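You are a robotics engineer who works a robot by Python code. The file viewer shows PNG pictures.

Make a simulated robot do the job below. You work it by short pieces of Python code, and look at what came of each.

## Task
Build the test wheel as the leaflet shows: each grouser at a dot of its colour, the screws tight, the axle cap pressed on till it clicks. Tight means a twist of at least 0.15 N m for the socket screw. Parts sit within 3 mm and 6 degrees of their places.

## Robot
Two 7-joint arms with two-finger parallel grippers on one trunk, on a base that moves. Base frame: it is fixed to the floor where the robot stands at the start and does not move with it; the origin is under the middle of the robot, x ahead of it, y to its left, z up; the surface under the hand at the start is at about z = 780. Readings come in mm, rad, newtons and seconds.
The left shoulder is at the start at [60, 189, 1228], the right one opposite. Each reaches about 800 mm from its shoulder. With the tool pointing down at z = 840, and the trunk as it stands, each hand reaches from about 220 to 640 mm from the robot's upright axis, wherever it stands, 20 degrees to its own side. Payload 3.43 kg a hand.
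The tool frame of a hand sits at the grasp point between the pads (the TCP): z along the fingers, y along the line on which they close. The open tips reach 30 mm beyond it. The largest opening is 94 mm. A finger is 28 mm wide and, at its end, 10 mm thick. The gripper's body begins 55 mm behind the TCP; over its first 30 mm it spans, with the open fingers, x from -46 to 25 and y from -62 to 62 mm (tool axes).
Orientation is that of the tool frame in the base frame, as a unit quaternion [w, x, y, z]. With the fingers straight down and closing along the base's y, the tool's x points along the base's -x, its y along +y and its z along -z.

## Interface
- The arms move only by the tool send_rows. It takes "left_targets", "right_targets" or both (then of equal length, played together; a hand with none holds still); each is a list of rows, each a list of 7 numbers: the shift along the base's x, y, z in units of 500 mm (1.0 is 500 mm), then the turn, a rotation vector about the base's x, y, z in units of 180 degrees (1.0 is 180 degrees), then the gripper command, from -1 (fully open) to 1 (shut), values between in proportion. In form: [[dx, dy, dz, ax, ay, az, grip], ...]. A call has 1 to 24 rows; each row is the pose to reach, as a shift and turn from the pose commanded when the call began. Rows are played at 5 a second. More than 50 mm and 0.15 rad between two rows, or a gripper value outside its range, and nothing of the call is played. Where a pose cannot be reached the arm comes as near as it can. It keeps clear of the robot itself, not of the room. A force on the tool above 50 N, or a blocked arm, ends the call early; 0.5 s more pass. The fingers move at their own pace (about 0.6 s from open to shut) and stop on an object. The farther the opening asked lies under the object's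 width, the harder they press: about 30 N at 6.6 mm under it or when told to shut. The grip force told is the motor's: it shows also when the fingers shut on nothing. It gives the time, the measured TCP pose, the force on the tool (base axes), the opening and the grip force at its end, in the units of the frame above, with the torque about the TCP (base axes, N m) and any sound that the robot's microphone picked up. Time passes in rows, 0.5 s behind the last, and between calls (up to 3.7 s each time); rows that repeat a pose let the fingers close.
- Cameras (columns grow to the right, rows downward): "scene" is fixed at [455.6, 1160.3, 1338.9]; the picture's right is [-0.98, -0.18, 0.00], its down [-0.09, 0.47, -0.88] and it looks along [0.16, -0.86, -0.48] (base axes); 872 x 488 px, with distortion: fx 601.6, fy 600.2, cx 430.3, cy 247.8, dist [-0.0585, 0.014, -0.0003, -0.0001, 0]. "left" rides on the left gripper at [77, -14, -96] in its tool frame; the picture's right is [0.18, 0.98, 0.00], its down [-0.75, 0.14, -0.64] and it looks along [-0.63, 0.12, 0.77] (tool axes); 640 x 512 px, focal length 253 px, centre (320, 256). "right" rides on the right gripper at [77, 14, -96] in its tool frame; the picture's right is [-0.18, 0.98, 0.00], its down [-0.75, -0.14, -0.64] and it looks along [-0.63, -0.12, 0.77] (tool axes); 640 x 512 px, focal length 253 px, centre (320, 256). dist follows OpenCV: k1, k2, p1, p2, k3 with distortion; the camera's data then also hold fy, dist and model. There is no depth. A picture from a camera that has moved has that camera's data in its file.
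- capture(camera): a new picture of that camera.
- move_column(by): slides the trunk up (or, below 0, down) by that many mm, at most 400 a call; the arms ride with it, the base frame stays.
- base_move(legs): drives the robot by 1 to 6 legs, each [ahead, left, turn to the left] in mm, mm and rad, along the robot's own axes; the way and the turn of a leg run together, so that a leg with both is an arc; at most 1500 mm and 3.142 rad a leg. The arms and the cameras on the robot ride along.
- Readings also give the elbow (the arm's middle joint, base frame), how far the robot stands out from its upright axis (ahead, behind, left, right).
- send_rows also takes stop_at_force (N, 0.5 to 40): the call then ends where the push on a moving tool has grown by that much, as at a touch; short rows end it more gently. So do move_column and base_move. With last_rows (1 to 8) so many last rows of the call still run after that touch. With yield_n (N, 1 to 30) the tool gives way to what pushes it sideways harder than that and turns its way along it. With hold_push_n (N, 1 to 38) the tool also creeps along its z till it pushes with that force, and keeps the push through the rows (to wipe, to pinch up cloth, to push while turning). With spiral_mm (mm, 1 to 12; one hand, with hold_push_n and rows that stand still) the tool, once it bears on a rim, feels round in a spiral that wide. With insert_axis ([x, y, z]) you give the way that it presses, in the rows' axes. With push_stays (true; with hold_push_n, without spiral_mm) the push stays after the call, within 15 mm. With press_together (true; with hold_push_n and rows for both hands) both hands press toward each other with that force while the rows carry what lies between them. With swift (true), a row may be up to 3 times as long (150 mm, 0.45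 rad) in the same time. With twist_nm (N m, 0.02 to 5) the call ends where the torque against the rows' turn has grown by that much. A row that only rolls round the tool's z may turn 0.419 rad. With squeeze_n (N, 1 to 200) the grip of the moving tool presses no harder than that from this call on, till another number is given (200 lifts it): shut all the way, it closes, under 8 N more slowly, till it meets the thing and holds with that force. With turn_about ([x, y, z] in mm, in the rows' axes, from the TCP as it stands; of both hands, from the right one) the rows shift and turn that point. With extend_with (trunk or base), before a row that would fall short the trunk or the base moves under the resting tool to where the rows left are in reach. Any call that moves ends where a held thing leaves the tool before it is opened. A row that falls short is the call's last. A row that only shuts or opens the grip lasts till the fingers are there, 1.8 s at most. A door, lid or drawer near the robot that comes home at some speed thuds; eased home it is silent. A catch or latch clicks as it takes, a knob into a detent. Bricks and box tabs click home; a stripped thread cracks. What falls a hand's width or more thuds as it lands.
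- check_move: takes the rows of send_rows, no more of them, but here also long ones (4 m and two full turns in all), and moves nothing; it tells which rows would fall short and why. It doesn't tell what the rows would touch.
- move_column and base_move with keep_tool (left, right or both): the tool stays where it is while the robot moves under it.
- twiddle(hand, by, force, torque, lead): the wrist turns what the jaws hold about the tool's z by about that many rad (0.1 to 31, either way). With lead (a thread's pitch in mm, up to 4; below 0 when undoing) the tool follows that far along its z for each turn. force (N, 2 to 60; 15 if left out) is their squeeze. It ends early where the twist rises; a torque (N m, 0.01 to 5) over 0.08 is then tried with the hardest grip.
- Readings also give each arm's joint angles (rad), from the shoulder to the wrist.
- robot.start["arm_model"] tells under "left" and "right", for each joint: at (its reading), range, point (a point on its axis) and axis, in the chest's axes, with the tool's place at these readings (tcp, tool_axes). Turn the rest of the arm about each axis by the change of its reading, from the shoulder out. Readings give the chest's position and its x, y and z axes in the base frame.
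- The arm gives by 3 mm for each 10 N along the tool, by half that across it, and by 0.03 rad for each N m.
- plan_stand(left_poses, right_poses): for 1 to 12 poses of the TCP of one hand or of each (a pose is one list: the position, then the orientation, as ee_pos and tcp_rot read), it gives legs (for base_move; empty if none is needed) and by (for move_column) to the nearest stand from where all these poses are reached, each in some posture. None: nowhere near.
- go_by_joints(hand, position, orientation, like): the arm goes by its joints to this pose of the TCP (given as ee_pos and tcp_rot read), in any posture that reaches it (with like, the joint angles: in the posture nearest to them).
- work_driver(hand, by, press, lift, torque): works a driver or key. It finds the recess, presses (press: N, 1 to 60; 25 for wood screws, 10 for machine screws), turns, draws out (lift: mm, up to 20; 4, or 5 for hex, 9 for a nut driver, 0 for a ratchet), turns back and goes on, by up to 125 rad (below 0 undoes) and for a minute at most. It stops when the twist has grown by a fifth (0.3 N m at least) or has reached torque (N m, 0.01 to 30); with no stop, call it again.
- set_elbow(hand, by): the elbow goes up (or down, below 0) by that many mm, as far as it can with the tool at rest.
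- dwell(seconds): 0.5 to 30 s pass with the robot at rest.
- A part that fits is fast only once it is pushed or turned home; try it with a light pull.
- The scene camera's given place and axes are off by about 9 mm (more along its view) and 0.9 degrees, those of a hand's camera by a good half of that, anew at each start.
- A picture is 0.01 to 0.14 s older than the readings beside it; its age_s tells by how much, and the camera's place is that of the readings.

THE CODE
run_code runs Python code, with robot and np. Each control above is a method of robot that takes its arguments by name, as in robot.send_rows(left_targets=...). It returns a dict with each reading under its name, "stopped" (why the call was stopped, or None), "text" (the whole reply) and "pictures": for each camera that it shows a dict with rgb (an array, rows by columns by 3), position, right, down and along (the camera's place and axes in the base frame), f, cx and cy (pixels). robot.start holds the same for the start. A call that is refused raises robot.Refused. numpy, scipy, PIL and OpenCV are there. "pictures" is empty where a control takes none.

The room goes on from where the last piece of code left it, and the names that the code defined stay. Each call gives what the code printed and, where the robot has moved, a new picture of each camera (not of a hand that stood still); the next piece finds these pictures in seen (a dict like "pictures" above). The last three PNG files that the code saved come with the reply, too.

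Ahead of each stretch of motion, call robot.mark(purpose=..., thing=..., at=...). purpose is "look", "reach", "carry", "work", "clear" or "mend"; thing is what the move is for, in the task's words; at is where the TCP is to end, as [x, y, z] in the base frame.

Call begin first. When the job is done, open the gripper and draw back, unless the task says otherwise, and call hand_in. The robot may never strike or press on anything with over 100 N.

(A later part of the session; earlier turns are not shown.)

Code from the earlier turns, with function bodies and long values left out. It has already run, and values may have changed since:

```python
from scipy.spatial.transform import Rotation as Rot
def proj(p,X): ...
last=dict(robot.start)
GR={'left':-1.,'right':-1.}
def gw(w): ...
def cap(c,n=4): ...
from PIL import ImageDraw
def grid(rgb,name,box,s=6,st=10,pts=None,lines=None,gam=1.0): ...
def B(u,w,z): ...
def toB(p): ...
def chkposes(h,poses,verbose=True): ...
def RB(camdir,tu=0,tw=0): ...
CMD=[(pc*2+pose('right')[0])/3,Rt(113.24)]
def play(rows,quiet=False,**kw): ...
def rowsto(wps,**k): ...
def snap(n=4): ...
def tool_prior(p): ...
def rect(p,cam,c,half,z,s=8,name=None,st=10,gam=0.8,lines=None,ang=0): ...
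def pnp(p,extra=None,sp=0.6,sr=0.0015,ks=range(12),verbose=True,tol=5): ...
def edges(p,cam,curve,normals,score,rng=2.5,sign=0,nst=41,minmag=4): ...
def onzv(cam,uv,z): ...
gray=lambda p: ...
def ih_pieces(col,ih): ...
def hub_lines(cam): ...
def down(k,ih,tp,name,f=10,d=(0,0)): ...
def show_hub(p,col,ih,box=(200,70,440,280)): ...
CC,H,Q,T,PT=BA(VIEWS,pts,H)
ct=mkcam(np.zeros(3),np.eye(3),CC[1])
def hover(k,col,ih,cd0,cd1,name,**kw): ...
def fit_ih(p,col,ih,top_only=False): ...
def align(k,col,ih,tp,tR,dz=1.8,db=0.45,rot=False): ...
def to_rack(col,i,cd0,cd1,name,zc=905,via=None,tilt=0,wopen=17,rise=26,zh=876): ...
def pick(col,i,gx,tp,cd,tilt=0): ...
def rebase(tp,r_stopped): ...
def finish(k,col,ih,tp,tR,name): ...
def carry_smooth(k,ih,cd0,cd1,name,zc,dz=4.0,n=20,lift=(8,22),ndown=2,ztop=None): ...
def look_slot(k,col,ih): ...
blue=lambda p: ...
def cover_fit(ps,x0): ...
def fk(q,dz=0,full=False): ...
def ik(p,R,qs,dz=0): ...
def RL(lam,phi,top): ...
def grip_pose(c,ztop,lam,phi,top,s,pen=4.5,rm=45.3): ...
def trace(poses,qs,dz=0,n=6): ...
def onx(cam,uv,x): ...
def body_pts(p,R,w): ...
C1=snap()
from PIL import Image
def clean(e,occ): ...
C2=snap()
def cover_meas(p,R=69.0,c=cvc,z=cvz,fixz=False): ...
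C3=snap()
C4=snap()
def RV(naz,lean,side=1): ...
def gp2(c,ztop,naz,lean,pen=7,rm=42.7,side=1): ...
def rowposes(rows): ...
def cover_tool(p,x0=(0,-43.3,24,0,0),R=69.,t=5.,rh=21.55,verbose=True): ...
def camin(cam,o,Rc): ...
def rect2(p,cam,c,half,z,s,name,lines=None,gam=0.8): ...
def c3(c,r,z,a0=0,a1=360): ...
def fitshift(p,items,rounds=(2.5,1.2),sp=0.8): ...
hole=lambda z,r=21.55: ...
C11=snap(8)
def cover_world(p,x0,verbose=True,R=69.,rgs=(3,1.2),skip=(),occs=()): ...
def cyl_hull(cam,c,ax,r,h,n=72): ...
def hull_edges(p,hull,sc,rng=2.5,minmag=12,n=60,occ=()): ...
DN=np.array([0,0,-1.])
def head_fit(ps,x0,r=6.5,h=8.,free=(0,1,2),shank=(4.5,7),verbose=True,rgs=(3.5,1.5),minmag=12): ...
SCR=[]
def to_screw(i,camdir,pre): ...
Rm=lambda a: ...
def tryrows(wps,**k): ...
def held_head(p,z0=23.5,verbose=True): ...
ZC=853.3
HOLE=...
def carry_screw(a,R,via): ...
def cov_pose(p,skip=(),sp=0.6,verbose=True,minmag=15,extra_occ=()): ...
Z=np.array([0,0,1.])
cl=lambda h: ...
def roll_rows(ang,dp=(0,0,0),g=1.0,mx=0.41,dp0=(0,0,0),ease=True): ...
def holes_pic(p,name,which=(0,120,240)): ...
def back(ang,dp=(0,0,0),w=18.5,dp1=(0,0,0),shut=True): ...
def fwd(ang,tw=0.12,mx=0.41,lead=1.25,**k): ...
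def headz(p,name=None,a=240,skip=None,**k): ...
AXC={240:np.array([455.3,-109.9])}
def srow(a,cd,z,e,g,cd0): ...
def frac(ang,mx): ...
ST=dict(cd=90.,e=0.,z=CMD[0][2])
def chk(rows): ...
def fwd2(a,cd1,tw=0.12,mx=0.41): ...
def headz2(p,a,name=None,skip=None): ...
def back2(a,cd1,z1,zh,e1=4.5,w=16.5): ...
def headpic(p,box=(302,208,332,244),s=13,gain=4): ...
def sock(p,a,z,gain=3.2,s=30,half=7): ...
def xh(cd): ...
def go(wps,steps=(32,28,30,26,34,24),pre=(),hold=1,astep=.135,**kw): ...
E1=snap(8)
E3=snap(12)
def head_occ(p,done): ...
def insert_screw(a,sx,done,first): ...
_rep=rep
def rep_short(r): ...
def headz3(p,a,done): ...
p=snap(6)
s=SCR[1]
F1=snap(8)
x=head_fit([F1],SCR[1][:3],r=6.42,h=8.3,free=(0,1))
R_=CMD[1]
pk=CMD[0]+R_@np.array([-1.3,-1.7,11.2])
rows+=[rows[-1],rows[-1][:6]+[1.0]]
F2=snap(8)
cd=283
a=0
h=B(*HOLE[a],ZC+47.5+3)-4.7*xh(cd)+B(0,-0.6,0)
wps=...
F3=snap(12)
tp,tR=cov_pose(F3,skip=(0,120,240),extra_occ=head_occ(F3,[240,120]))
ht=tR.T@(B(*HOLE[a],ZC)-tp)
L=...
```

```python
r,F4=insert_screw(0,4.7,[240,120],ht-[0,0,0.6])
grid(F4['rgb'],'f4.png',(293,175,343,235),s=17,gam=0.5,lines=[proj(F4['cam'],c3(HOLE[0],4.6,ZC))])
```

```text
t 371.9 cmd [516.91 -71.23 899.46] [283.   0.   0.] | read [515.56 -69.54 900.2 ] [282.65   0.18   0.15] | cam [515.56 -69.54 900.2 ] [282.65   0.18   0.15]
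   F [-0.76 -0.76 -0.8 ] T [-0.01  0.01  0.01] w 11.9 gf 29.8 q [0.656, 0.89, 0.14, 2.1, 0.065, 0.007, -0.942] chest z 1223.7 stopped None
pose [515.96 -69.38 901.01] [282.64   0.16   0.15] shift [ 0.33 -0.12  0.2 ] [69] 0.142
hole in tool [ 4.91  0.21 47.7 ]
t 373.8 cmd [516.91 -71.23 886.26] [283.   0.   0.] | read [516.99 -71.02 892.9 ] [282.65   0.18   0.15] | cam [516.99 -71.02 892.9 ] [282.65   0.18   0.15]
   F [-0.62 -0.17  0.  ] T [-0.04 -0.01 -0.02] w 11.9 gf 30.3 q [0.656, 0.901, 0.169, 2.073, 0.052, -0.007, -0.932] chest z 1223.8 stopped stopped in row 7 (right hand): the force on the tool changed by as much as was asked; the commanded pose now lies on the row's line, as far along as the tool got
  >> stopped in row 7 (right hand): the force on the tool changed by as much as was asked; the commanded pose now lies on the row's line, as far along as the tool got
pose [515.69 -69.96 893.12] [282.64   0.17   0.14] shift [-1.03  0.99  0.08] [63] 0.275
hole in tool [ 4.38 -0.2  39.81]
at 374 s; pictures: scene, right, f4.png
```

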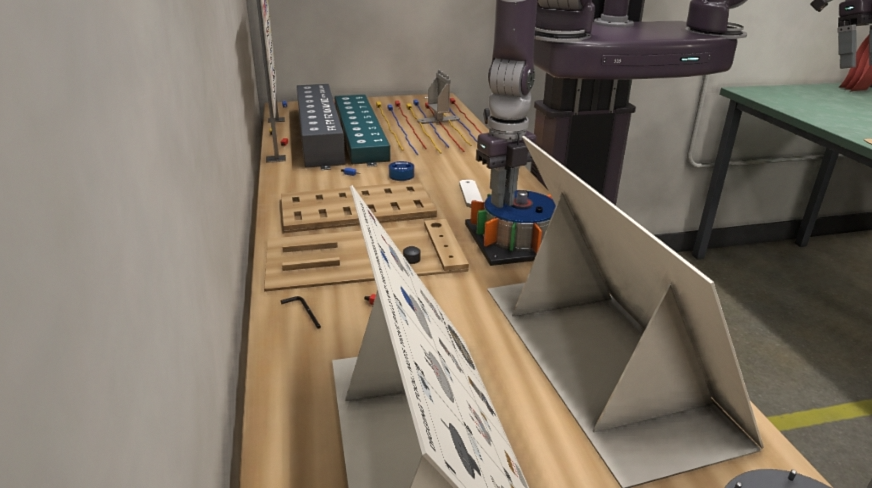

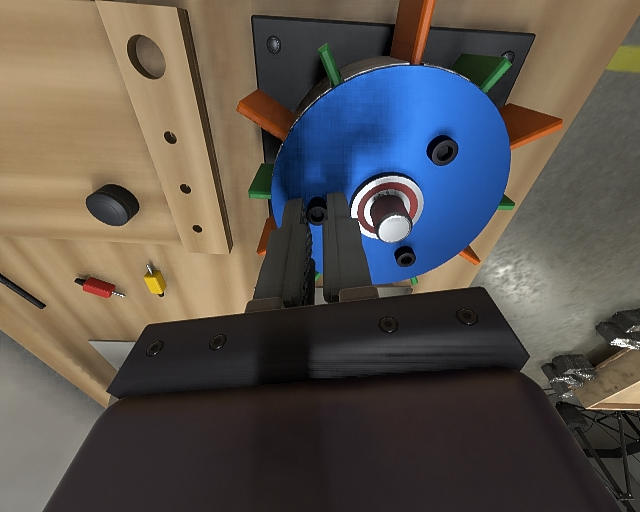

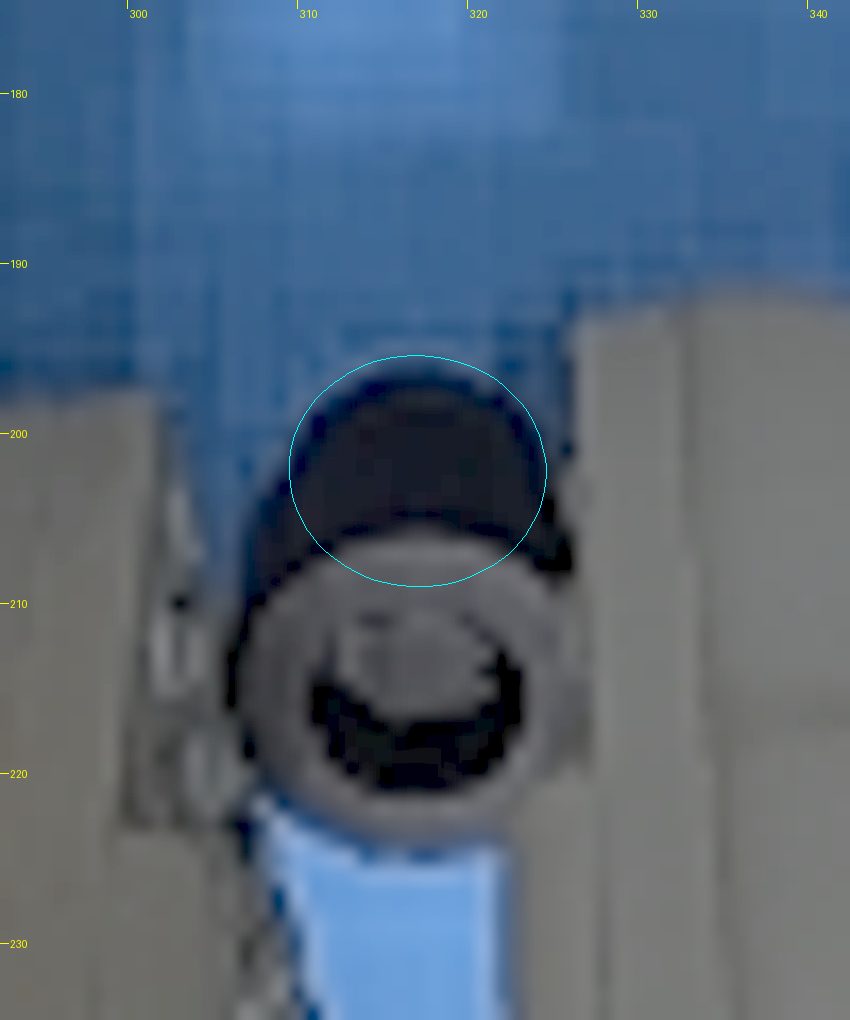

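```python
CMD[0][2]=892.0
r=play([list(np.array([0,0,-q])/500)+[0,0,0,1.0] for q in (0.8,1.6,2.4,3.2,3.9)],stop_at_force=4)
F5=snap(8);headz3(F5,0,[240,120])
grid(F5['rgb'],'f4.png',(293,175,343,235),s=17,gam=0.5,lines=[proj(F5['cam'],c3(HOLE[0],4.6,ZC))])
```

```text
t 375.1 cmd [516.91 -71.23 888.1 ] [283.   0.   0.] | read [517.02 -70.71 892.  ] [282.65   0.02   0.16] | cam [517.02 -70.71 892.  ] [282.65   0.02   0.16]
   F [ 0.51 -1.09  0.1 ] T [-0.03 -0.03  0.05] w 11.9 gf 29.4 q [0.656, 0.901, 0.178, 2.065, 0.045, -0.007, -0.923] chest z 1223.7 stopped stopped in row 4 (right hand): the force on the tool changed by as much as was asked; the commanded pose now lies on the row's line, as far along as the tool got
  >> stopped in row 4 (right hand): the force on the tool changed by as much as was asked; the commanded pose now lies on the row's line, as far along as the tool got
    tcp z 892.2 hole in tool [ 4.31 -0.27] row 225.4 top in tool 23.7 -> z 868.51
at 375 s; pictures: scene, f4.png
```

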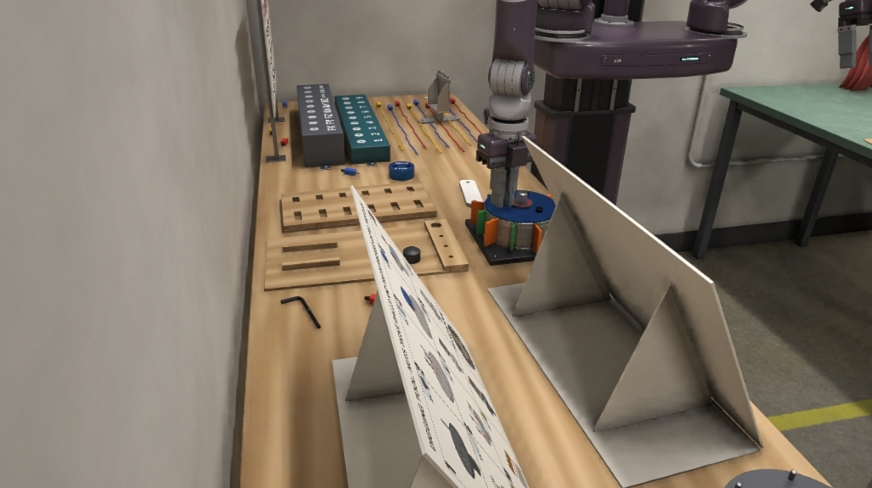

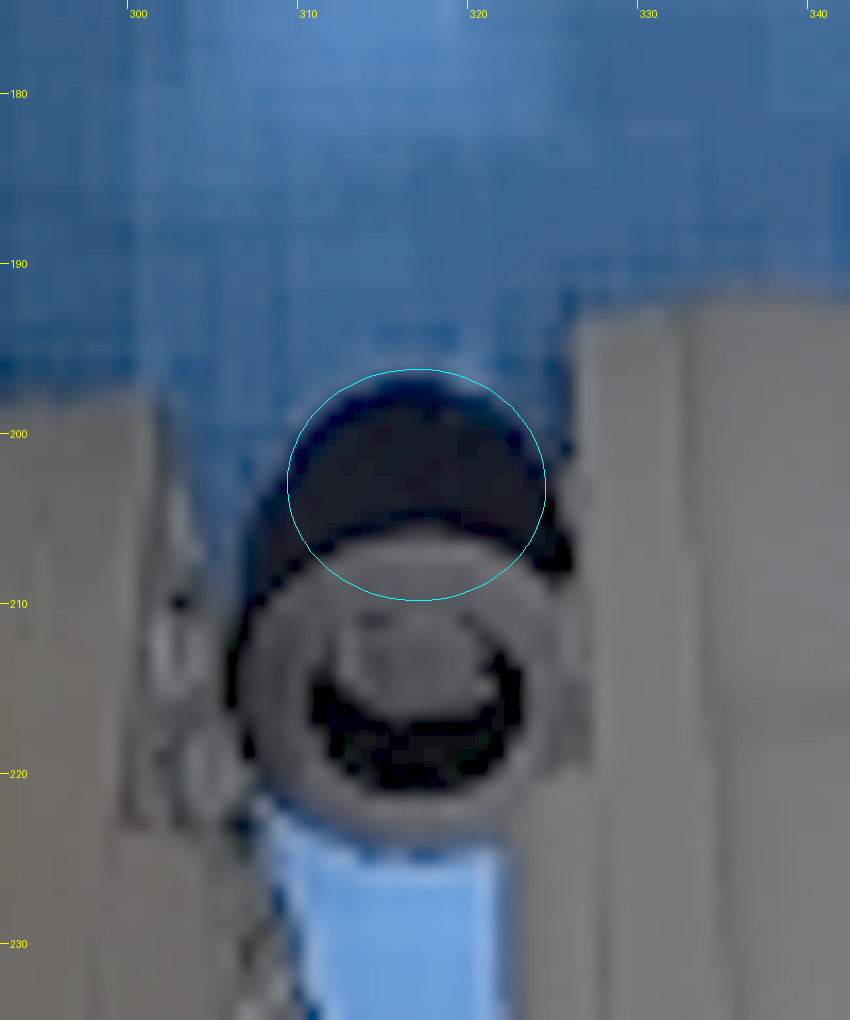

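```python
CMD[0][2]=891.0
AXC[0]=np.array([517.6,-75.3]);ST.update(cd=283.,e=-4.6,z=890.4)
robot.mark(purpose="work",thing="socket screw",at=[float(v) for v in B(*HOLE[0],885)])
rep=rep_short;TURN=0
for i in range(2):
    if i:
        r=back2(0,283,max(ST['z'],885.0),max(ST['z'],889.6),e1=-4.45)
        if r['stopped']: break
        p=snap(4);headz3(p,0,[240,120])
    r=fwd2(0,77,tw=0.12)
    p=snap(4);headz3(p,0,[240,120])
    if r['stopped']: break
    TURN+=206
print(TURN,ST);grid(p['rgb'],'f4.png',(293,175,343,235),s=17,gam=0.5)
```

```text
t 377.5 z 890.3 F [0.42 0.47 1.6 ] Tz 0.0 w 11.9 q [0.34 1.77 0.   0.93] 
    tcp z 891.8 hole in tool [ 3.85 -0.11] row 225.1 top in tool 24.7 -> z 867.07
t 381.0 z 890.1 F [0.42 1.23 0.9 ] Tz 0.03 w 11.7 q [ 0.21 -0.08  0.   -0.8 ] 
    tcp z 889.4 hole in tool [ 4.26 -0.72] row 225.1 top in tool 24.0 -> z 865.42
t 383.5 z 889.9 F [-1.66 -2.33 -0.2 ] Tz 0.01 w 11.7 q [0.28 1.66 0.   1.04] 
    tcp z 890.7 hole in tool [ 4.08 -0.19] row 225.2 top in tool 24.3 -> z 866.43
412 {'cd': 77, 'e': -4.45, 'z': np.float64(888.9694444444443)}
at 383 s; pictures: scene, right, f4.png
```

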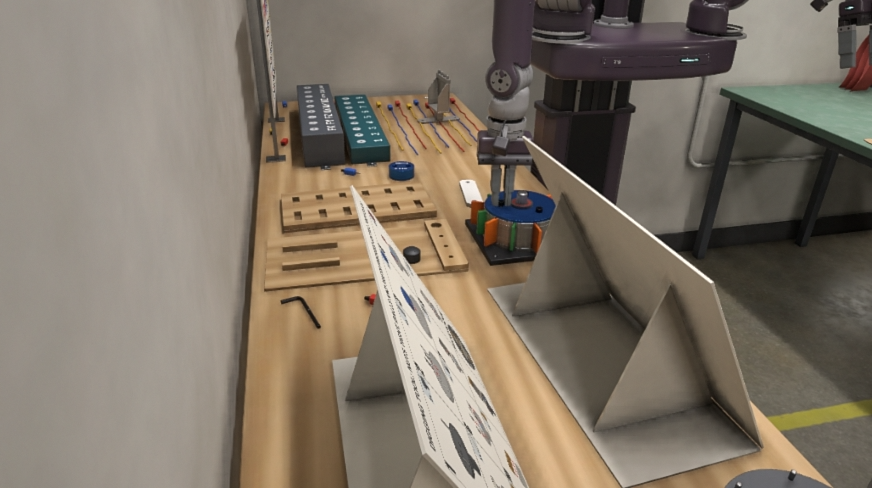

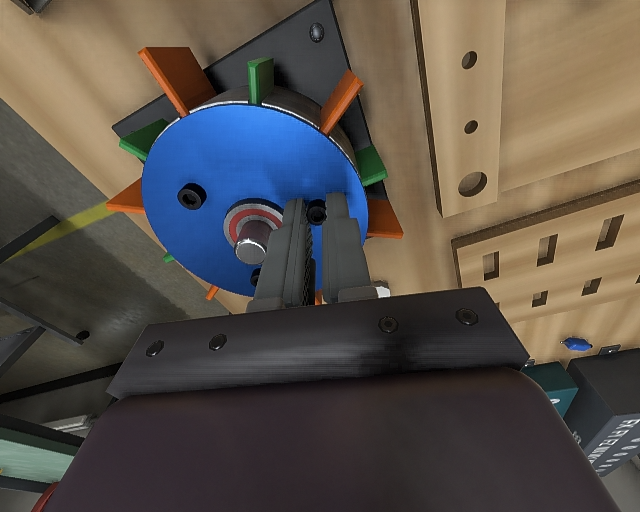

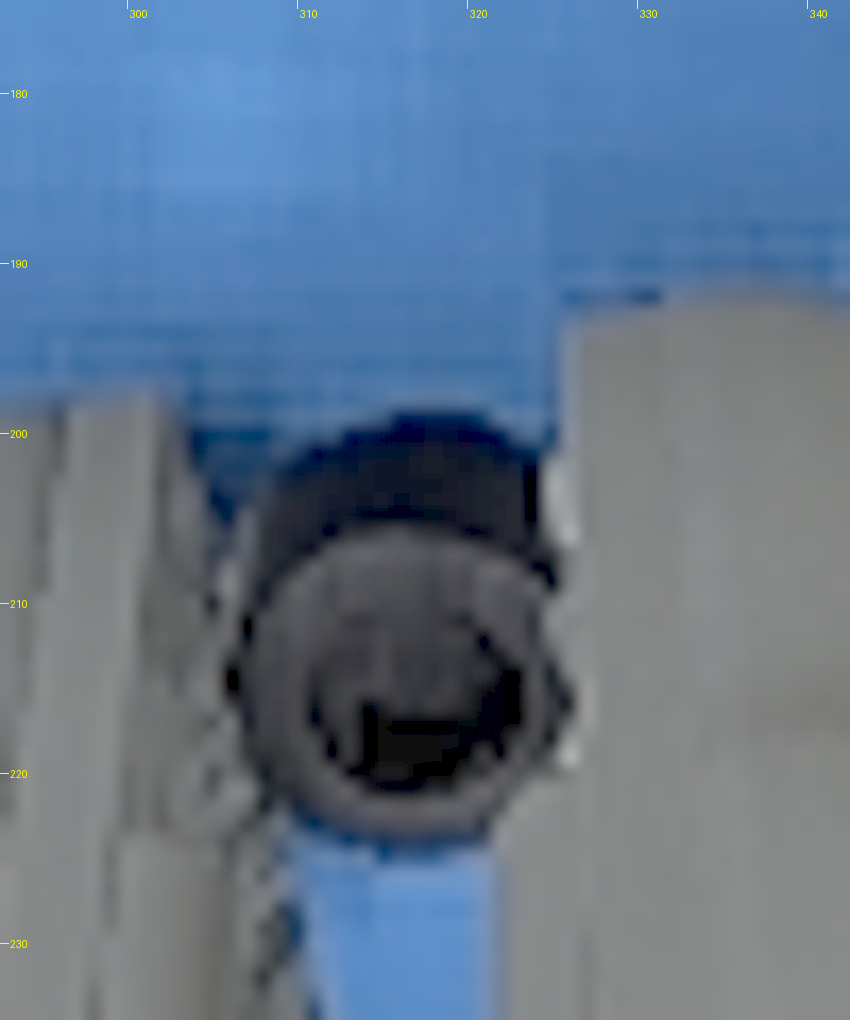

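```python
for i in range(8):
    r=back2(0,283,max(ST['z']-0.1,885.0),max(ST['z'],889.6),e1=-4.45)
    if r['stopped']: break
    p=snap(4);headz3(p,0,[240,120])
    r=fwd2(0,77,tw=0.1)
    p=snap(4);headz3(p,0,[240,120])
    if r['stopped']: break
    TURN+=206
    if r['right_ft_torque'][2]>0.075 and TURN>1400: break
rep=_rep;print(TURN,ST);rep(r)
```

```text
t 387.0 z 890.9 F [-0.62 -1.69  3.  ] Tz -0.01 w 12.0 q [ 0.12 -0.18  0.   -0.7 ] 
    tcp z 889.3 hole in tool [ 4.09 -0.81] row 224.6 top in tool 24.8 -> z 864.54
t 389.4 z 889.2 F [0.21 1.76 2.4 ] Tz -0.02 w 11.9 q [0.32 1.59 0.   1.11] 
    tcp z 890.0 hole in tool [ 4.12 -0.11] row 224.5 top in tool 24.9 -> z 865.14
t 392.9 z 888.2 F [-0.72  0.09 -0.6 ] Tz -0.01 w 12.1 q [ 0.14 -0.23  0.   -0.65] 
    tcp z 887.9 hole in tool [ 4.76 -0.76] row 224.5 top in tool 24.0 -> z 863.93
t 395.5 z 888.2 F [-0.82 -2.91  0.5 ] Tz 0.03 w 12.1 q [0.24 1.53 0.   1.17] 
    tcp z 888.8 hole in tool [ 4.6  -0.14] row 224.5 top in tool 24.2 -> z 864.58
t 399.0 z 889.3 F [-0.46  0.2   0.1 ] Tz 0.0 w 11.6 q [ 0.08 -0.28 -0.   -0.6 ] 
    tcp z 888.6 hole in tool [ 4.24 -0.51] row 226.2 top in tool 22.9 -> z 865.66
t 401.5 z 887.4 F [-1.74  0.75 -0.3 ] Tz -0.03 w 11.6 q [0.28 1.5  0.   1.21] 
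    tcp z 887.0 hole in tool [3.67 0.11] row 226.2 top in tool 23.8 -> z 863.18
t 405.0 z 886.2 F [-1.68  0.4   0.6 ] Tz -0.02 w 12.1 q [ 0.07 -0.31  0.   -0.58] 
    tcp z 887.8 hole in tool [ 4.18 -0.51] row 226.2 top in tool 23.0 -> z 864.80
t 407.5 z 886.7 F [-1.3   1.54  0.8 ] Tz 0.0 w 12.1 q [0.23 1.42 0.   1.28] 
    tcp z 886.7 hole in tool [ 3.58 -0.02] row 226.2 top in tool 24.0 -> z 862.73
t 410.8 z 886.2 F [-1.99 -1.32 -0.1 ] Tz 0.0 w 11.5 q [ 0.04 -0.36  0.   -0.52] 
    tcp z 886.5 hole in tool [ 4.32 -0.6 ] row 226.3 top in tool 22.8 -> z 863.68
t 413.3 z 885.0 F [-2.94 -1.02 -0.2 ] Tz 0.0 w 11.5 q [0.19 1.44 0.   1.26] 
    tcp z 886.0 hole in tool [ 3.78 -0.01] row 226.1 top in tool 23.7 -> z 862.29
t 416.6 z 884.2 F [-0.78  1.21 -0.4 ] Tz 0.03 w 11.8 q [ 0.01 -0.39  0.   -0.49] 
    tcp z 886.1 hole in tool [ 4.01 -0.51] row 226.4 top in tool 23.1 -> z 863.00
t 418.0 z 885.2 F [0.72 2.41 0.2 ] Tz -0.04 w 11.7 q [0.03 0.13 0.   0.01] stopped in row 5 (right hand): the torque grew by the amount asked; the commanded pose is now the measured one
    tcp z 885.6 hole in tool [ 4.98 -0.43] row 223.6 top in tool 24.6 -> z 861.01
1442 {'cd': 77, 'e': -4.45, 'z': np.float64(884.2847222222222)}
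t 418.0 cmd [516.6  -79.64 884.28] [77.  0.  0.] | read [521.85 -70.62 885.2 ] [223.39   0.09   0.13] | cam [521.85 -70.62 885.2 ] [223.39   0.09   0.13]
   F [0.72 2.41 0.2 ] T [ 0.05 -0.01 -0.04] w 11.7 gf 30.1 q [0.668, 0.948, 0.03, 2.155, 0.129, 0.002, 0.014] chest z 1207.6 stopped stopped in row 5 (right hand): the torque grew by the amount asked; the commanded pose is now the measured one
  >> stopped in row 5 (right hand): the torque grew by the amount asked; the commanded pose is now the measured one
at 418 s; pictures: scene, right
```

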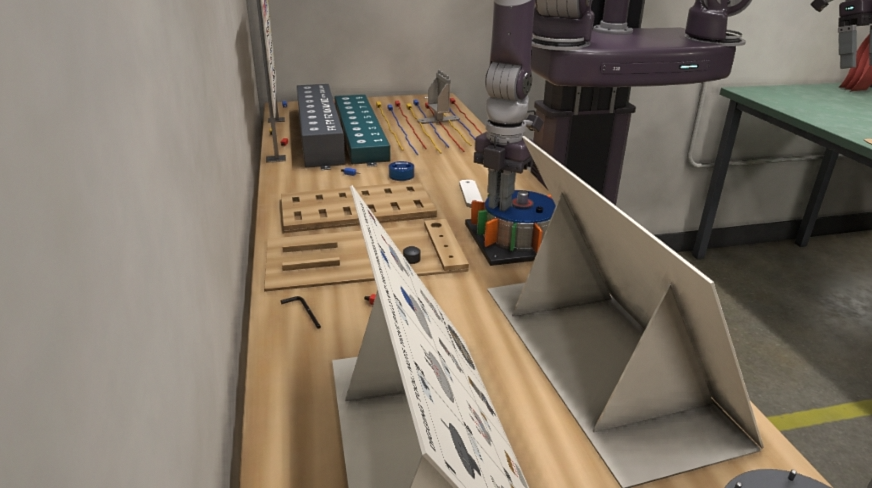

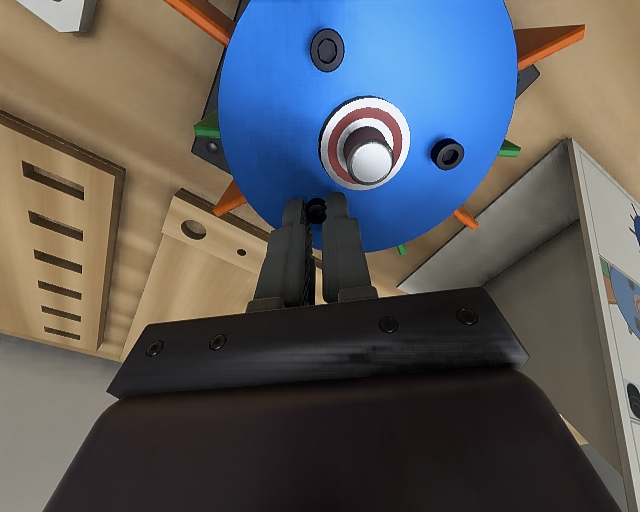

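```python
K0=snap(32);tp,tR=cov_pose(K0,skip=(0,120,240),extra_occ=head_occ(K0,[240,120]))
def sockc(p,a,z=861.3,gain=3.,s=32,half=8,lines=None):
    im=rect(p,p['cam'],HOLE[a],half,z,s=s,st=2,gam=1.0);v=np.asarray(im).astype(float)
    im=Image.fromarray(np.clip(255*(v*gain/255)**0.8,0,255).astype(np.uint8));d=ImageDraw.Draw(im)
    for l in (lines or []): d.line([((a_+half)*s,(half-b)*s) for a_,b in l],fill=(0,255,0))
    return np.asarray(im)
Image.fromarray(np.vstack([np.hstack([sockc(K0,240),sockc(K0,120),sockc(K0,0,gain=5)]),np.hstack([sockc(F4,240),sockc(F4,120),sockc(F3,240)])])).save('socks.png')
```

```text
pose [520.28 -70.41 885.66] [223.41   0.12   0.13] shift [-0.57 -0.29  0.03] [57] 0.163
at 418 s; pictures: socks.png
```

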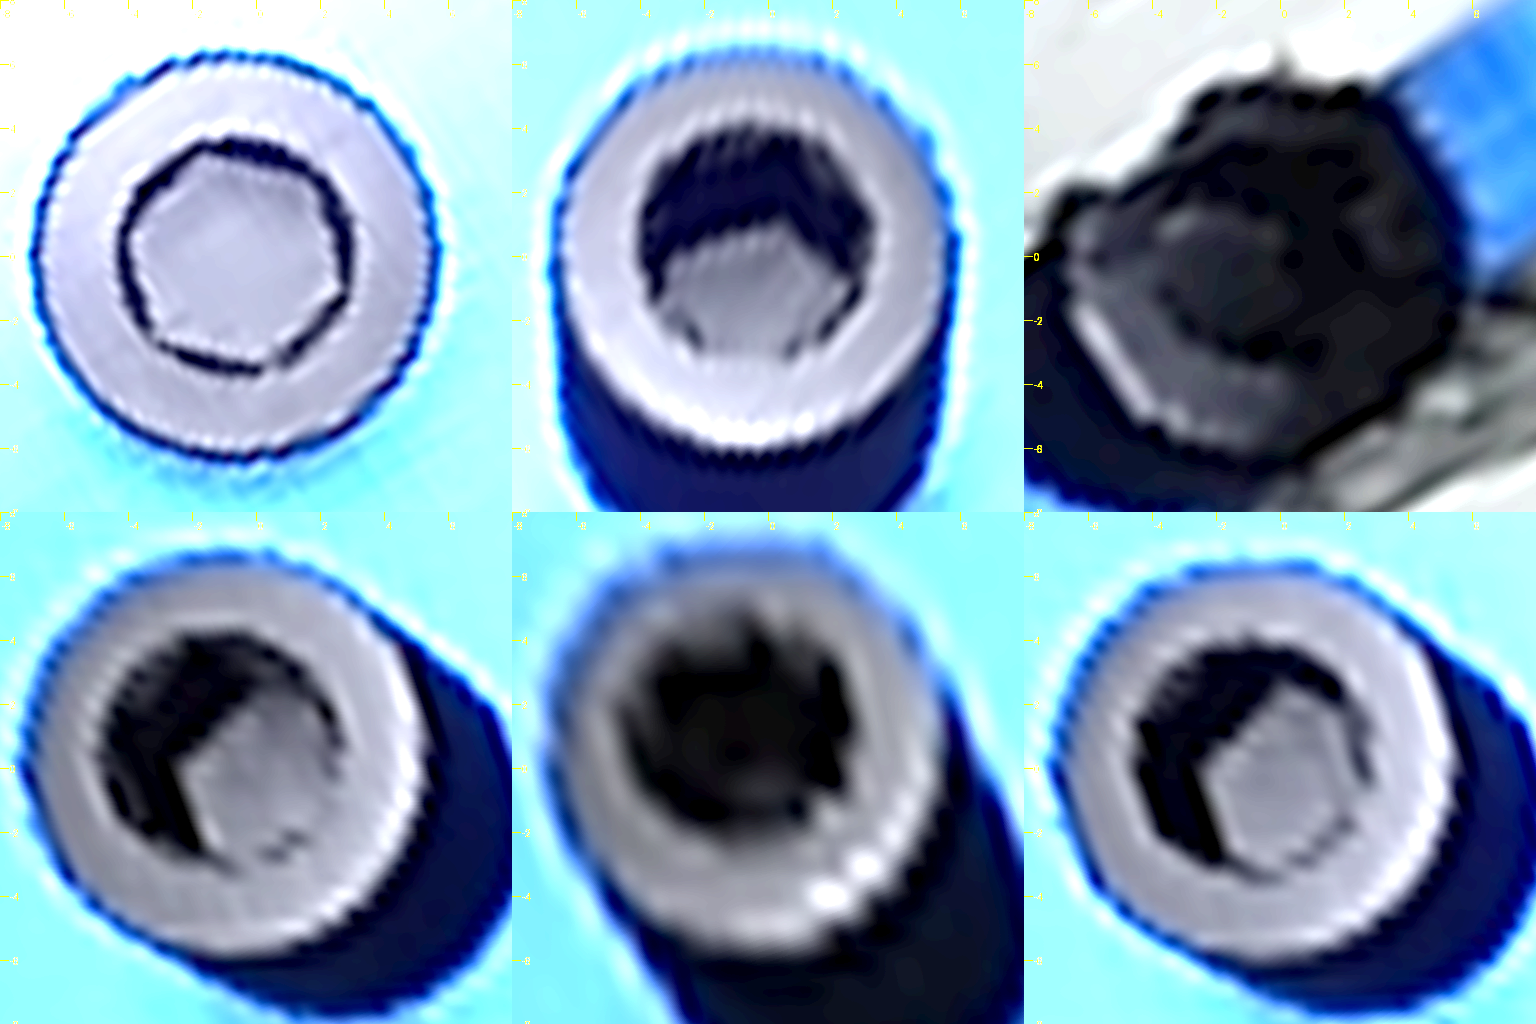

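```python
for p in (C1,C2,C3,C4):
    im=rect(p,p['cam'],(897,90),62,784,s=9,st=10,gam=0.6,name='key.png' if p is C2 else None)
    # centre lines from dark-band edges
    sc=gray(p);out=[]
    for o,az,ts in (((894.5,45),105,np.arange(16,82,3.)),((894.5,45),15,np.arange(14,30,1.5))):
        d=xh(az);n=xh(az+90);C_=B(o[0],o[1],784)+ts[:,None]*d;N=np.tile(n,(len(ts),1))
        e1=edges(p,p['cam'],C_+3.4*N,N,sc,3,1,minmag=10);e2=edges(p,p['cam'],C_-3.4*N,-N,sc,3,1,minmag=10)
        X1,X2=[onzv(p['cam'],e[:,:2],784)-B(o[0],o[1],784) for e in(e1,e2)]
        k1,k2=[np.polyfit(X@d,X@n,1) for X in(X1,X2)];k=(k1+k2)/2
        end=edges(p,p['cam'],(B(o[0],o[1],784)+(90 if az>90 else 35)*d+np.polyval(k,90 if az>90 else 35)*n)[None],d[None],sc,10,1,nst=101,minmag=10)
        out.append((round(az+np.degrees(k[0]),2),round(k[1],2),round(np.polyval(k1-k2,25),2),round(float((onzv(p['cam'],end[:,:2],784)[0]-B(o[0],o[1],784))@d),1) if len(end) else None))
    print(out)
rect(E1,E1['cam'],(730,50),70,786,s=6,st=10,gam=0.7,name='plugs.png')
rect(F4,F4['cam'],(790,70),130,784,s=4,st=20,gam=0.7,name='plugs2.png')
```

```text
[(np.float64(105.23), np.float64(-0.73), np.float64(6.48), 92.8), (np.float64(14.98), np.float64(-1.53), np.float64(7.96), 34.7)]
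Traceback (most recent call last):
  File "code146", line 10, in <module>
    k1,k2=[np.polyfit(X@d,X@n,1) for X in(X1,X2)];k=(k1+k2)/2
           ~~~~~~~~~~^^^^^^^^^^^
TypeError: expected non-empty vector for x
at 418 s; pictures: key.png
```

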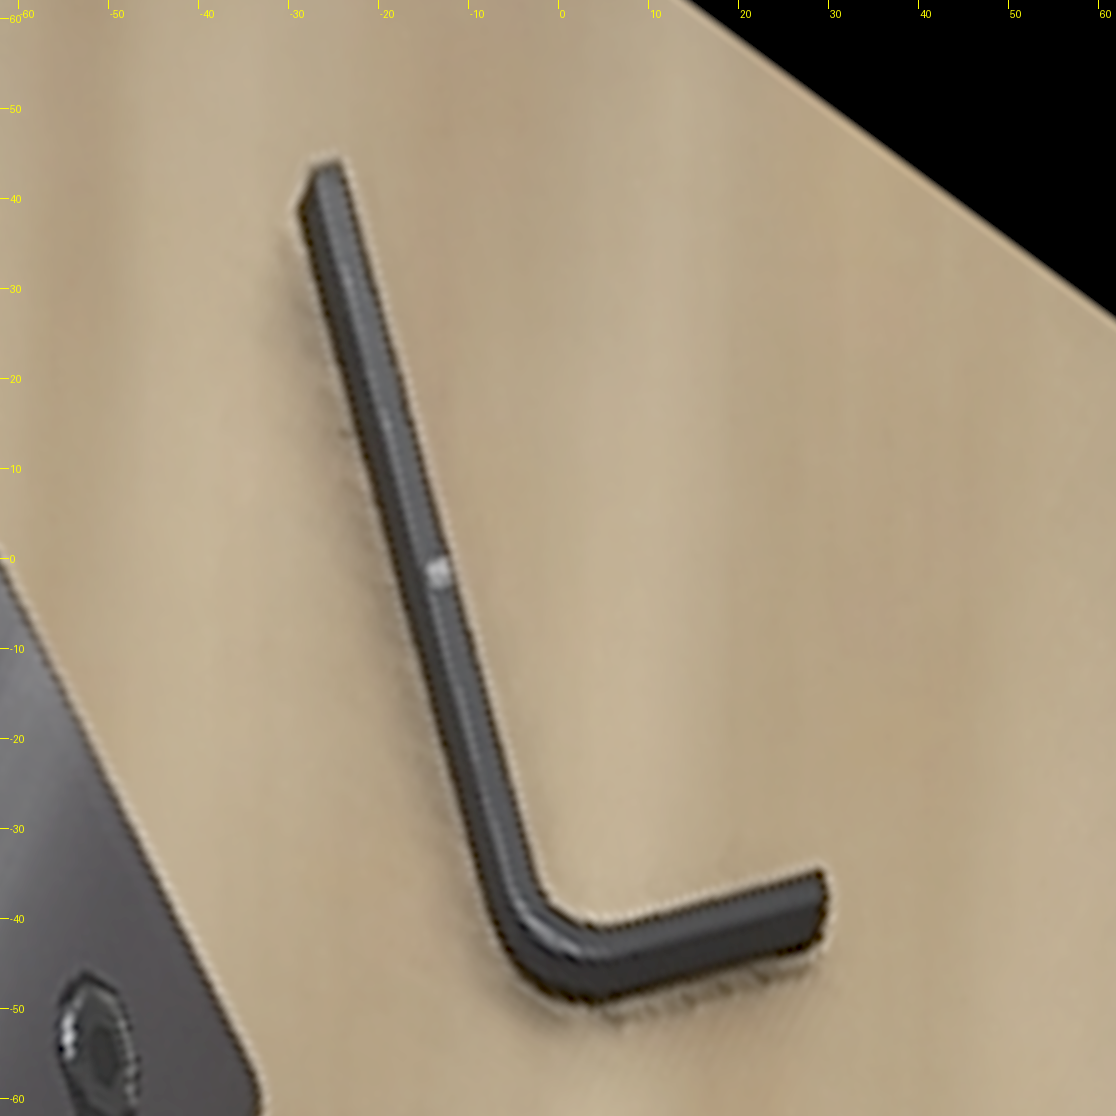

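```python
rect(F4,F4['cam'],(780,70),120,784,s=4,st=20,gam=0.7,name='plugs2.png')
KC=np.array([894.5,43.7]);KA=105.2
qs=np.array(last['right_joint angles']);print(last['chest position'],toB(fk(qs)[0]))
g=KC+33*np.array([np.cos(np.radians(KA)),np.sin(np.radians(KA))])
for drag in (25,36):
  t_=g-drag*np.array([np.cos(np.radians(KA-90)),np.sin(np.radians(KA-90))])
  for drv in (180,220,260):
    o=[]
    for dz in (-60,-30,0,30):
        q,e=trace([(B(t_[0],t_[1]-drv,812.5),RB(KA+180))],qs,dz=dz)[-1];o.append((round(e,1),q[[2,3,5]].round(2).tolist()))
    print(drag,t_.round(),drv,o)
```

```text
[274.0, -295.3, 1207.6] [521.22 -71.67 885.01]
25 [862.  69.] 180 [(np.float64(7.6), [-0.21, 0.76, 0.96]), (np.float64(9.0), [-0.21, 0.66, 0.96]), (np.float64(12.3), [-0.21, 0.55, 0.96]), (np.float64(17.7), [-0.21, 0.43, 0.96])]
25 [862.  69.] 220 [(np.float64(0.6), [-0.18, 0.79, 0.96]), (np.float64(1.6), [-0.2, 0.7, 0.96]), (np.float64(4.3), [-0.21, 0.6, 0.96]), (np.float64(9.2), [-0.21, 0.47, 0.96])]
25 [862.  69.] 260 [(np.float64(0.0), [0.28, 0.57, 0.96]), (np.float64(0.0), [0.23, 0.5, 0.96]), (np.float64(0.0), [0.07, 0.48, 0.96]), (np.float64(2.6), [-0.21, 0.51, 0.96])]
36 [851.  66.] 180 [(np.float64(1.9), [-0.2, 0.8, 0.96]), (np.float64(2.9), [-0.21, 0.7, 0.96]), (np.float64(5.7), [-0.21, 0.59, 0.96]), (np.float64(10.8), [-0.21, 0.46, 0.96])]
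36 [851.  66.] 220 [(np.float64(0.0), [0.28, 0.57, 0.96]), (np.float64(0.0), [0.23, 0.5, 0.96]), (np.float64(0.0), [0.08, 0.48, 0.96]), (np.float64(2.5), [-0.21, 0.51, 0.96])]
36 [851.  66.] 260 [(np.float64(0.0), [0.44, 0.54, 0.93]), (np.float64(0.0), [0.41, 0.46, 0.93]), (np.float64(0.0), [0.36, 0.36, 0.95]), (np.float64(0.0), [0.19, 0.33, 0.96])]
at 418 s; pictures: plugs2.png
```

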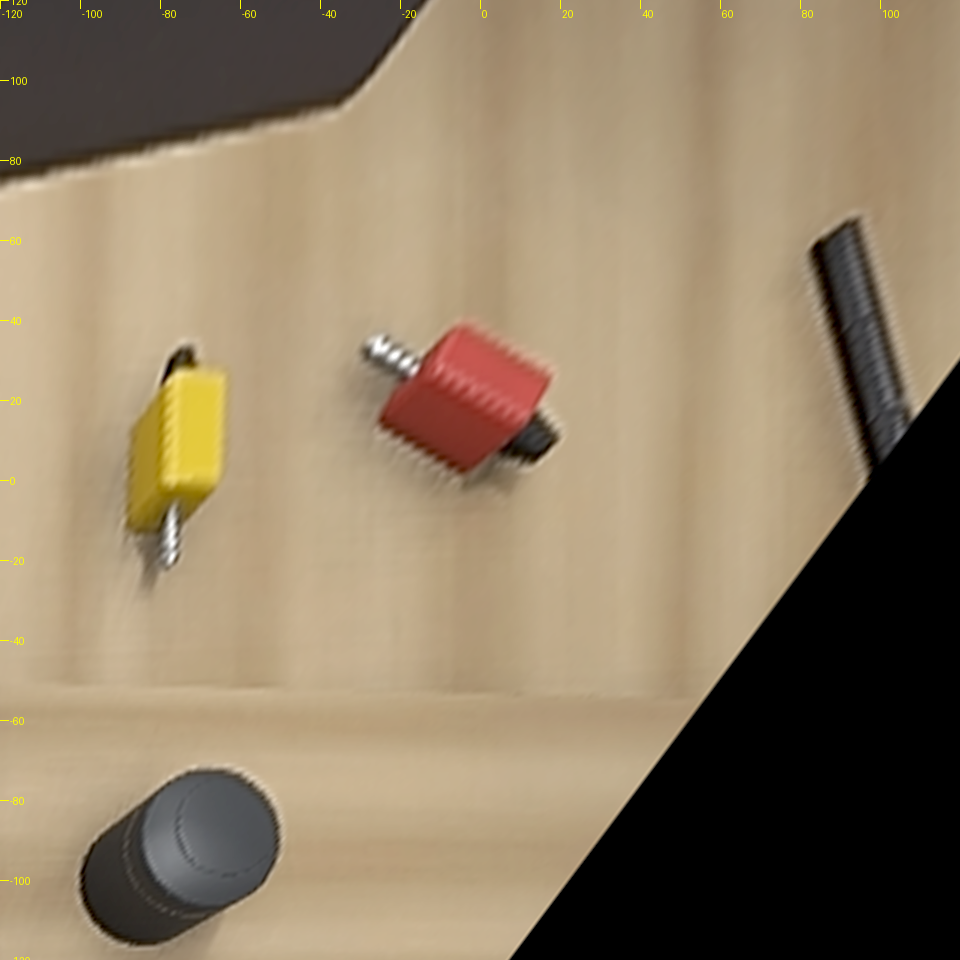

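```python
print('green table corner',toB(onzv(Q['S'],np.array([[722,90.],[868,150]]),750).T).T.round(), 'legs',toB(onzv(Q['S'],np.array([[698,256.],[806,244]]),0).T).T.round())
print('tripod',toB(onzv(E3['cam'],np.array([[60,290.],[97,315],[20,355]]),0).T).T.round())
Lp=cap('left',2);Image.fromarray(Lp['rgb']).save('left.png');print(toB(np.array(last['left_ee_pos'])),toB(Lp['position']),toB(Lp['along']))
fl=rect(E3,E3['cam'],(100,300),600,0,s=0.8,st=100,gam=0.8);fl2=rect(C11,C11['cam'],(100,300),600,0,s=0.8,st=100,gam=0.8)
Image.fromarray(np.hstack([np.asarray(fl),np.asarray(fl2)])).resize((1536,768)).save('floor.png')
def RH(al,pitch=0):
    "level hand holding the key: long arm toward azimuth al, short arm down, camera on the bend's side"
    L_=xh(al);z=xh(al+90);x_=-L_;y=np.cross(z,x_);R=np.c_[x_,y,z]
    return Rot.from_rotvec(np.radians(pitch)*np.cross(z,[0,0,-1.])).as_matrix()@R
for al in (0,15,30,45,60,75,90):
    R_=RH(al);p_=B(*HOLE[0],861.3+33.5)+33*xh(al)-28*R_[:,2]
    rows=[list((p_-CMD[0])/500)+list(Rot.from_matrix(R_@CMD[1].T).as_rotvec()/np.pi)+[1.]]
    print(al,toB(p_).round(),toB(p_-205*R_[:,2]).round(),chkposes('right',[(p_,R_)])[:200].replace('\n',' '))
```

```text
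green table corner [[ -713. -1086.   750.]
 [ -703.  -420.   750.]] legs [[ -816. -1108.     0.]
 [-1376. -1102.     0.]]
tripod [[-1257.   692.    -0.]
 [-1414.   493.    -0.]
 [-2339.   972.     0.]]
[-294.8  -148.74 1104.5 ] [-259.05 -246.84 1170.9 ] [-0.3   0.79 -0.53]
0 [ 550. -102.  895.] [ 550. -307.  895.] right hand would fall short: row 1 (row 1: joint 3, 6 at its end (1 is at the shoulder); short by 17.0 mm and 0.681 rad; another posture of the arm reaches the last pose; with extend_with the robot lo
15 [556. -93. 895.] [ 609. -291.  895.] right hand would fall short: row 1 (row 1: joint 6 at its end (1 is at the shoulder); short by 16.0 mm and 0.628 rad; another posture of the arm reaches the last pose; with extend_with the robot looks
30 [560. -82. 895.] [ 662. -259.  895.] right hand would fall short: row 1 (row 1: joint 6 at its end (1 is at the shoulder); short by 16.0 mm and 0.611 rad; another posture of the arm reaches the last pose; with extend_with the robot looks
45 [560. -71. 895.] [ 705. -216.  895.] right hand would fall short: row 1 (row 1: joint 6 at its end (1 is at the shoulder); short by 16.0 mm and 0.646 rad; another posture of the arm reaches the last pose; with extend_with the robot looks
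60 [558. -60. 895.] [ 735. -162.  895.] right hand would fall short: row 1 (row 1: joint 6 at its end (1 is at the shoulder); short by 17.0 mm and 0.698 rad; another posture of the arm reaches the last pose; with extend_with the robot looks
75 [553. -49. 895.] [ 751. -103.  895.] right hand would fall short: row 1 (row 1: joint 6 at its end (1 is at the shoulder); short by 19.0 mm and 0.785 rad; another posture of the arm reaches the last pose; with extend_with the robot looks
90 [545. -41. 895.] [750. -41. 895.] right hand would fall short: row 1 (row 1: joint 6 at its end (1 is at the shoulder); short by 21.0 mm and 0.89 rad; no clear posture reaches the last pose from here; it does with the base 0.0 mm ahea
at 418 s; pictures: scene, left.png, floor.png
```

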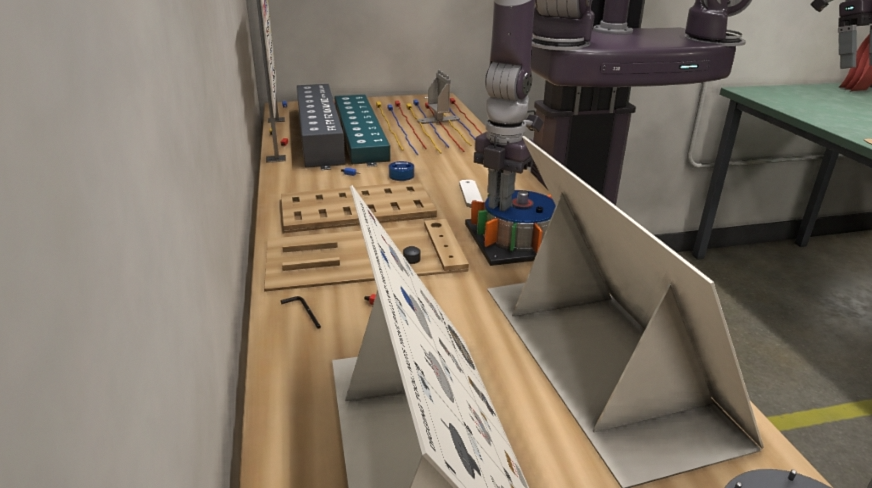

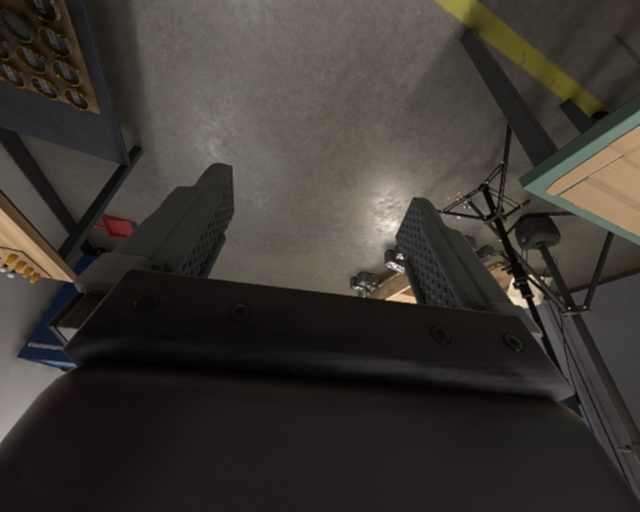

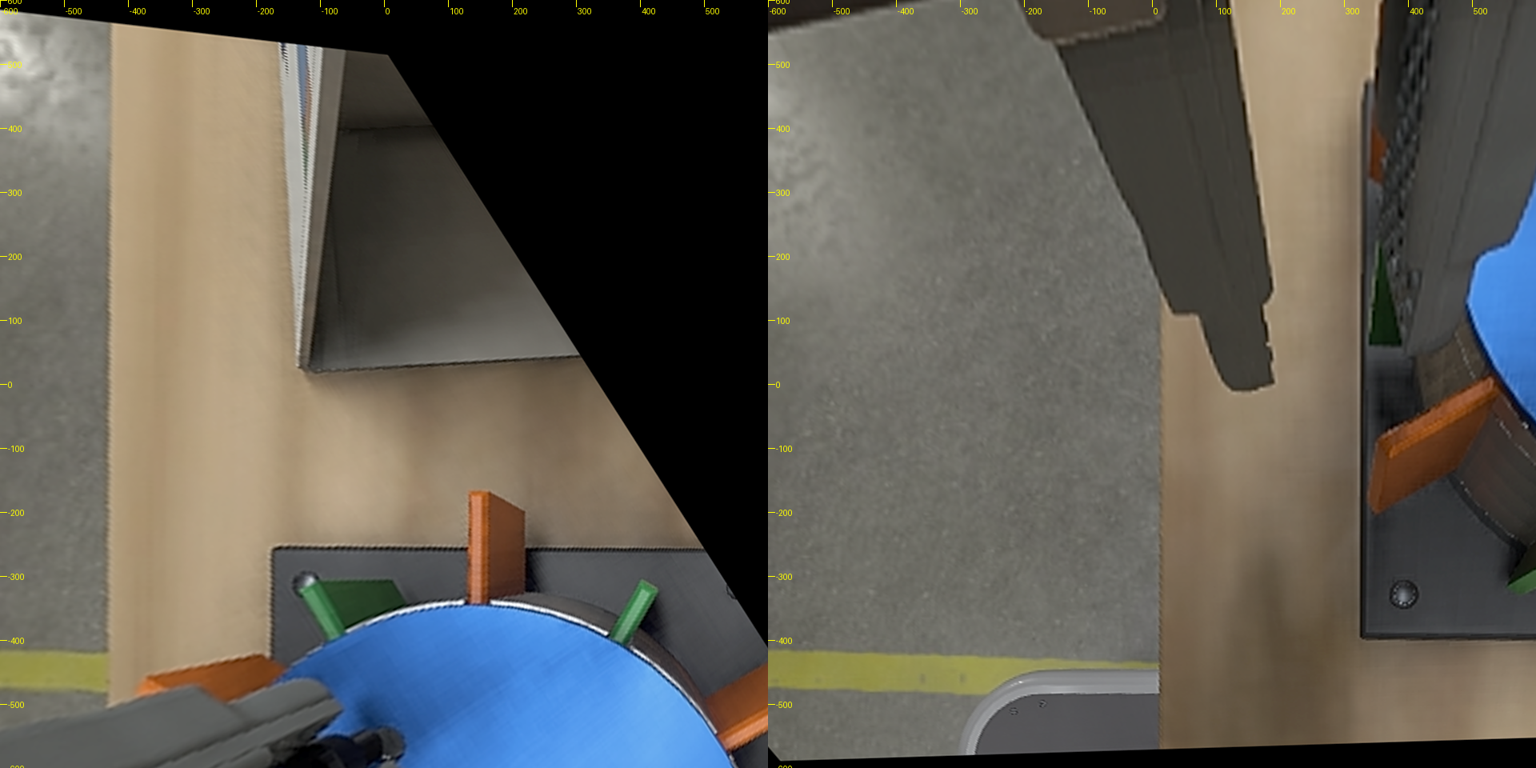

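```python
tp,tR=tool_prior(K0);CMD[0]=tp.copy();CMD[1]=RB(223.4)
DR=30.
gk=KC+33*np.array([np.cos(np.radians(KA)),np.sin(np.radians(KA))]);tk=gk-DR*np.array([np.cos(np.radians(KA-90)),np.sin(np.radians(KA-90))])
robot.mark(purpose="reach",thing="hex key for the socket screws",at=[float(v) for v in B(*tk,812.5)])
GR['right']=gw(17)
wps=[(CMD[0]+[0,0,13],CMD[1],gw(17)),(B(545,-67,906),CMD[1],gw(26)),(B(586,-62,906),RB(226),gw(36))]
r=go(wps,pre=[[0,0,0,0,0,0,gw(17)]],steps=(22,20,24))
K1=snap(32);tp,tR=cov_pose(K1,skip=(0,120,240),extra_occ=head_occ(K1,[240,120,0]))
Image.fromarray(np.hstack([sockc(K1,0),sockc(K1,240),sockc(K1,120)])).save('socks.png')
```

```text
t 420.6 cmd [586. -62. 906.] [226.   0.   0.] | read [585.48 -62.25 905.9 ] [226.13  -0.09  -0.13] | cam [585.48 -62.25 905.9 ] [226.13  -0.09  -0.13]
   F [ 0.42 -0.29  0.8 ] T [ 0.01 -0.02 -0.03] w 35.6 gf 0.0 q [0.794, 0.969, -0.056, 2.019, 0.0, 0.213, -0.028] chest z 1207.5 stopped None
pose [585.44 -62.77 906.24] [226.09  -0.19  -0.21] shift [ 0.27 -0.5   0.81] [49] 0.077
at 421 s; pictures: scene, right, socks.png
```

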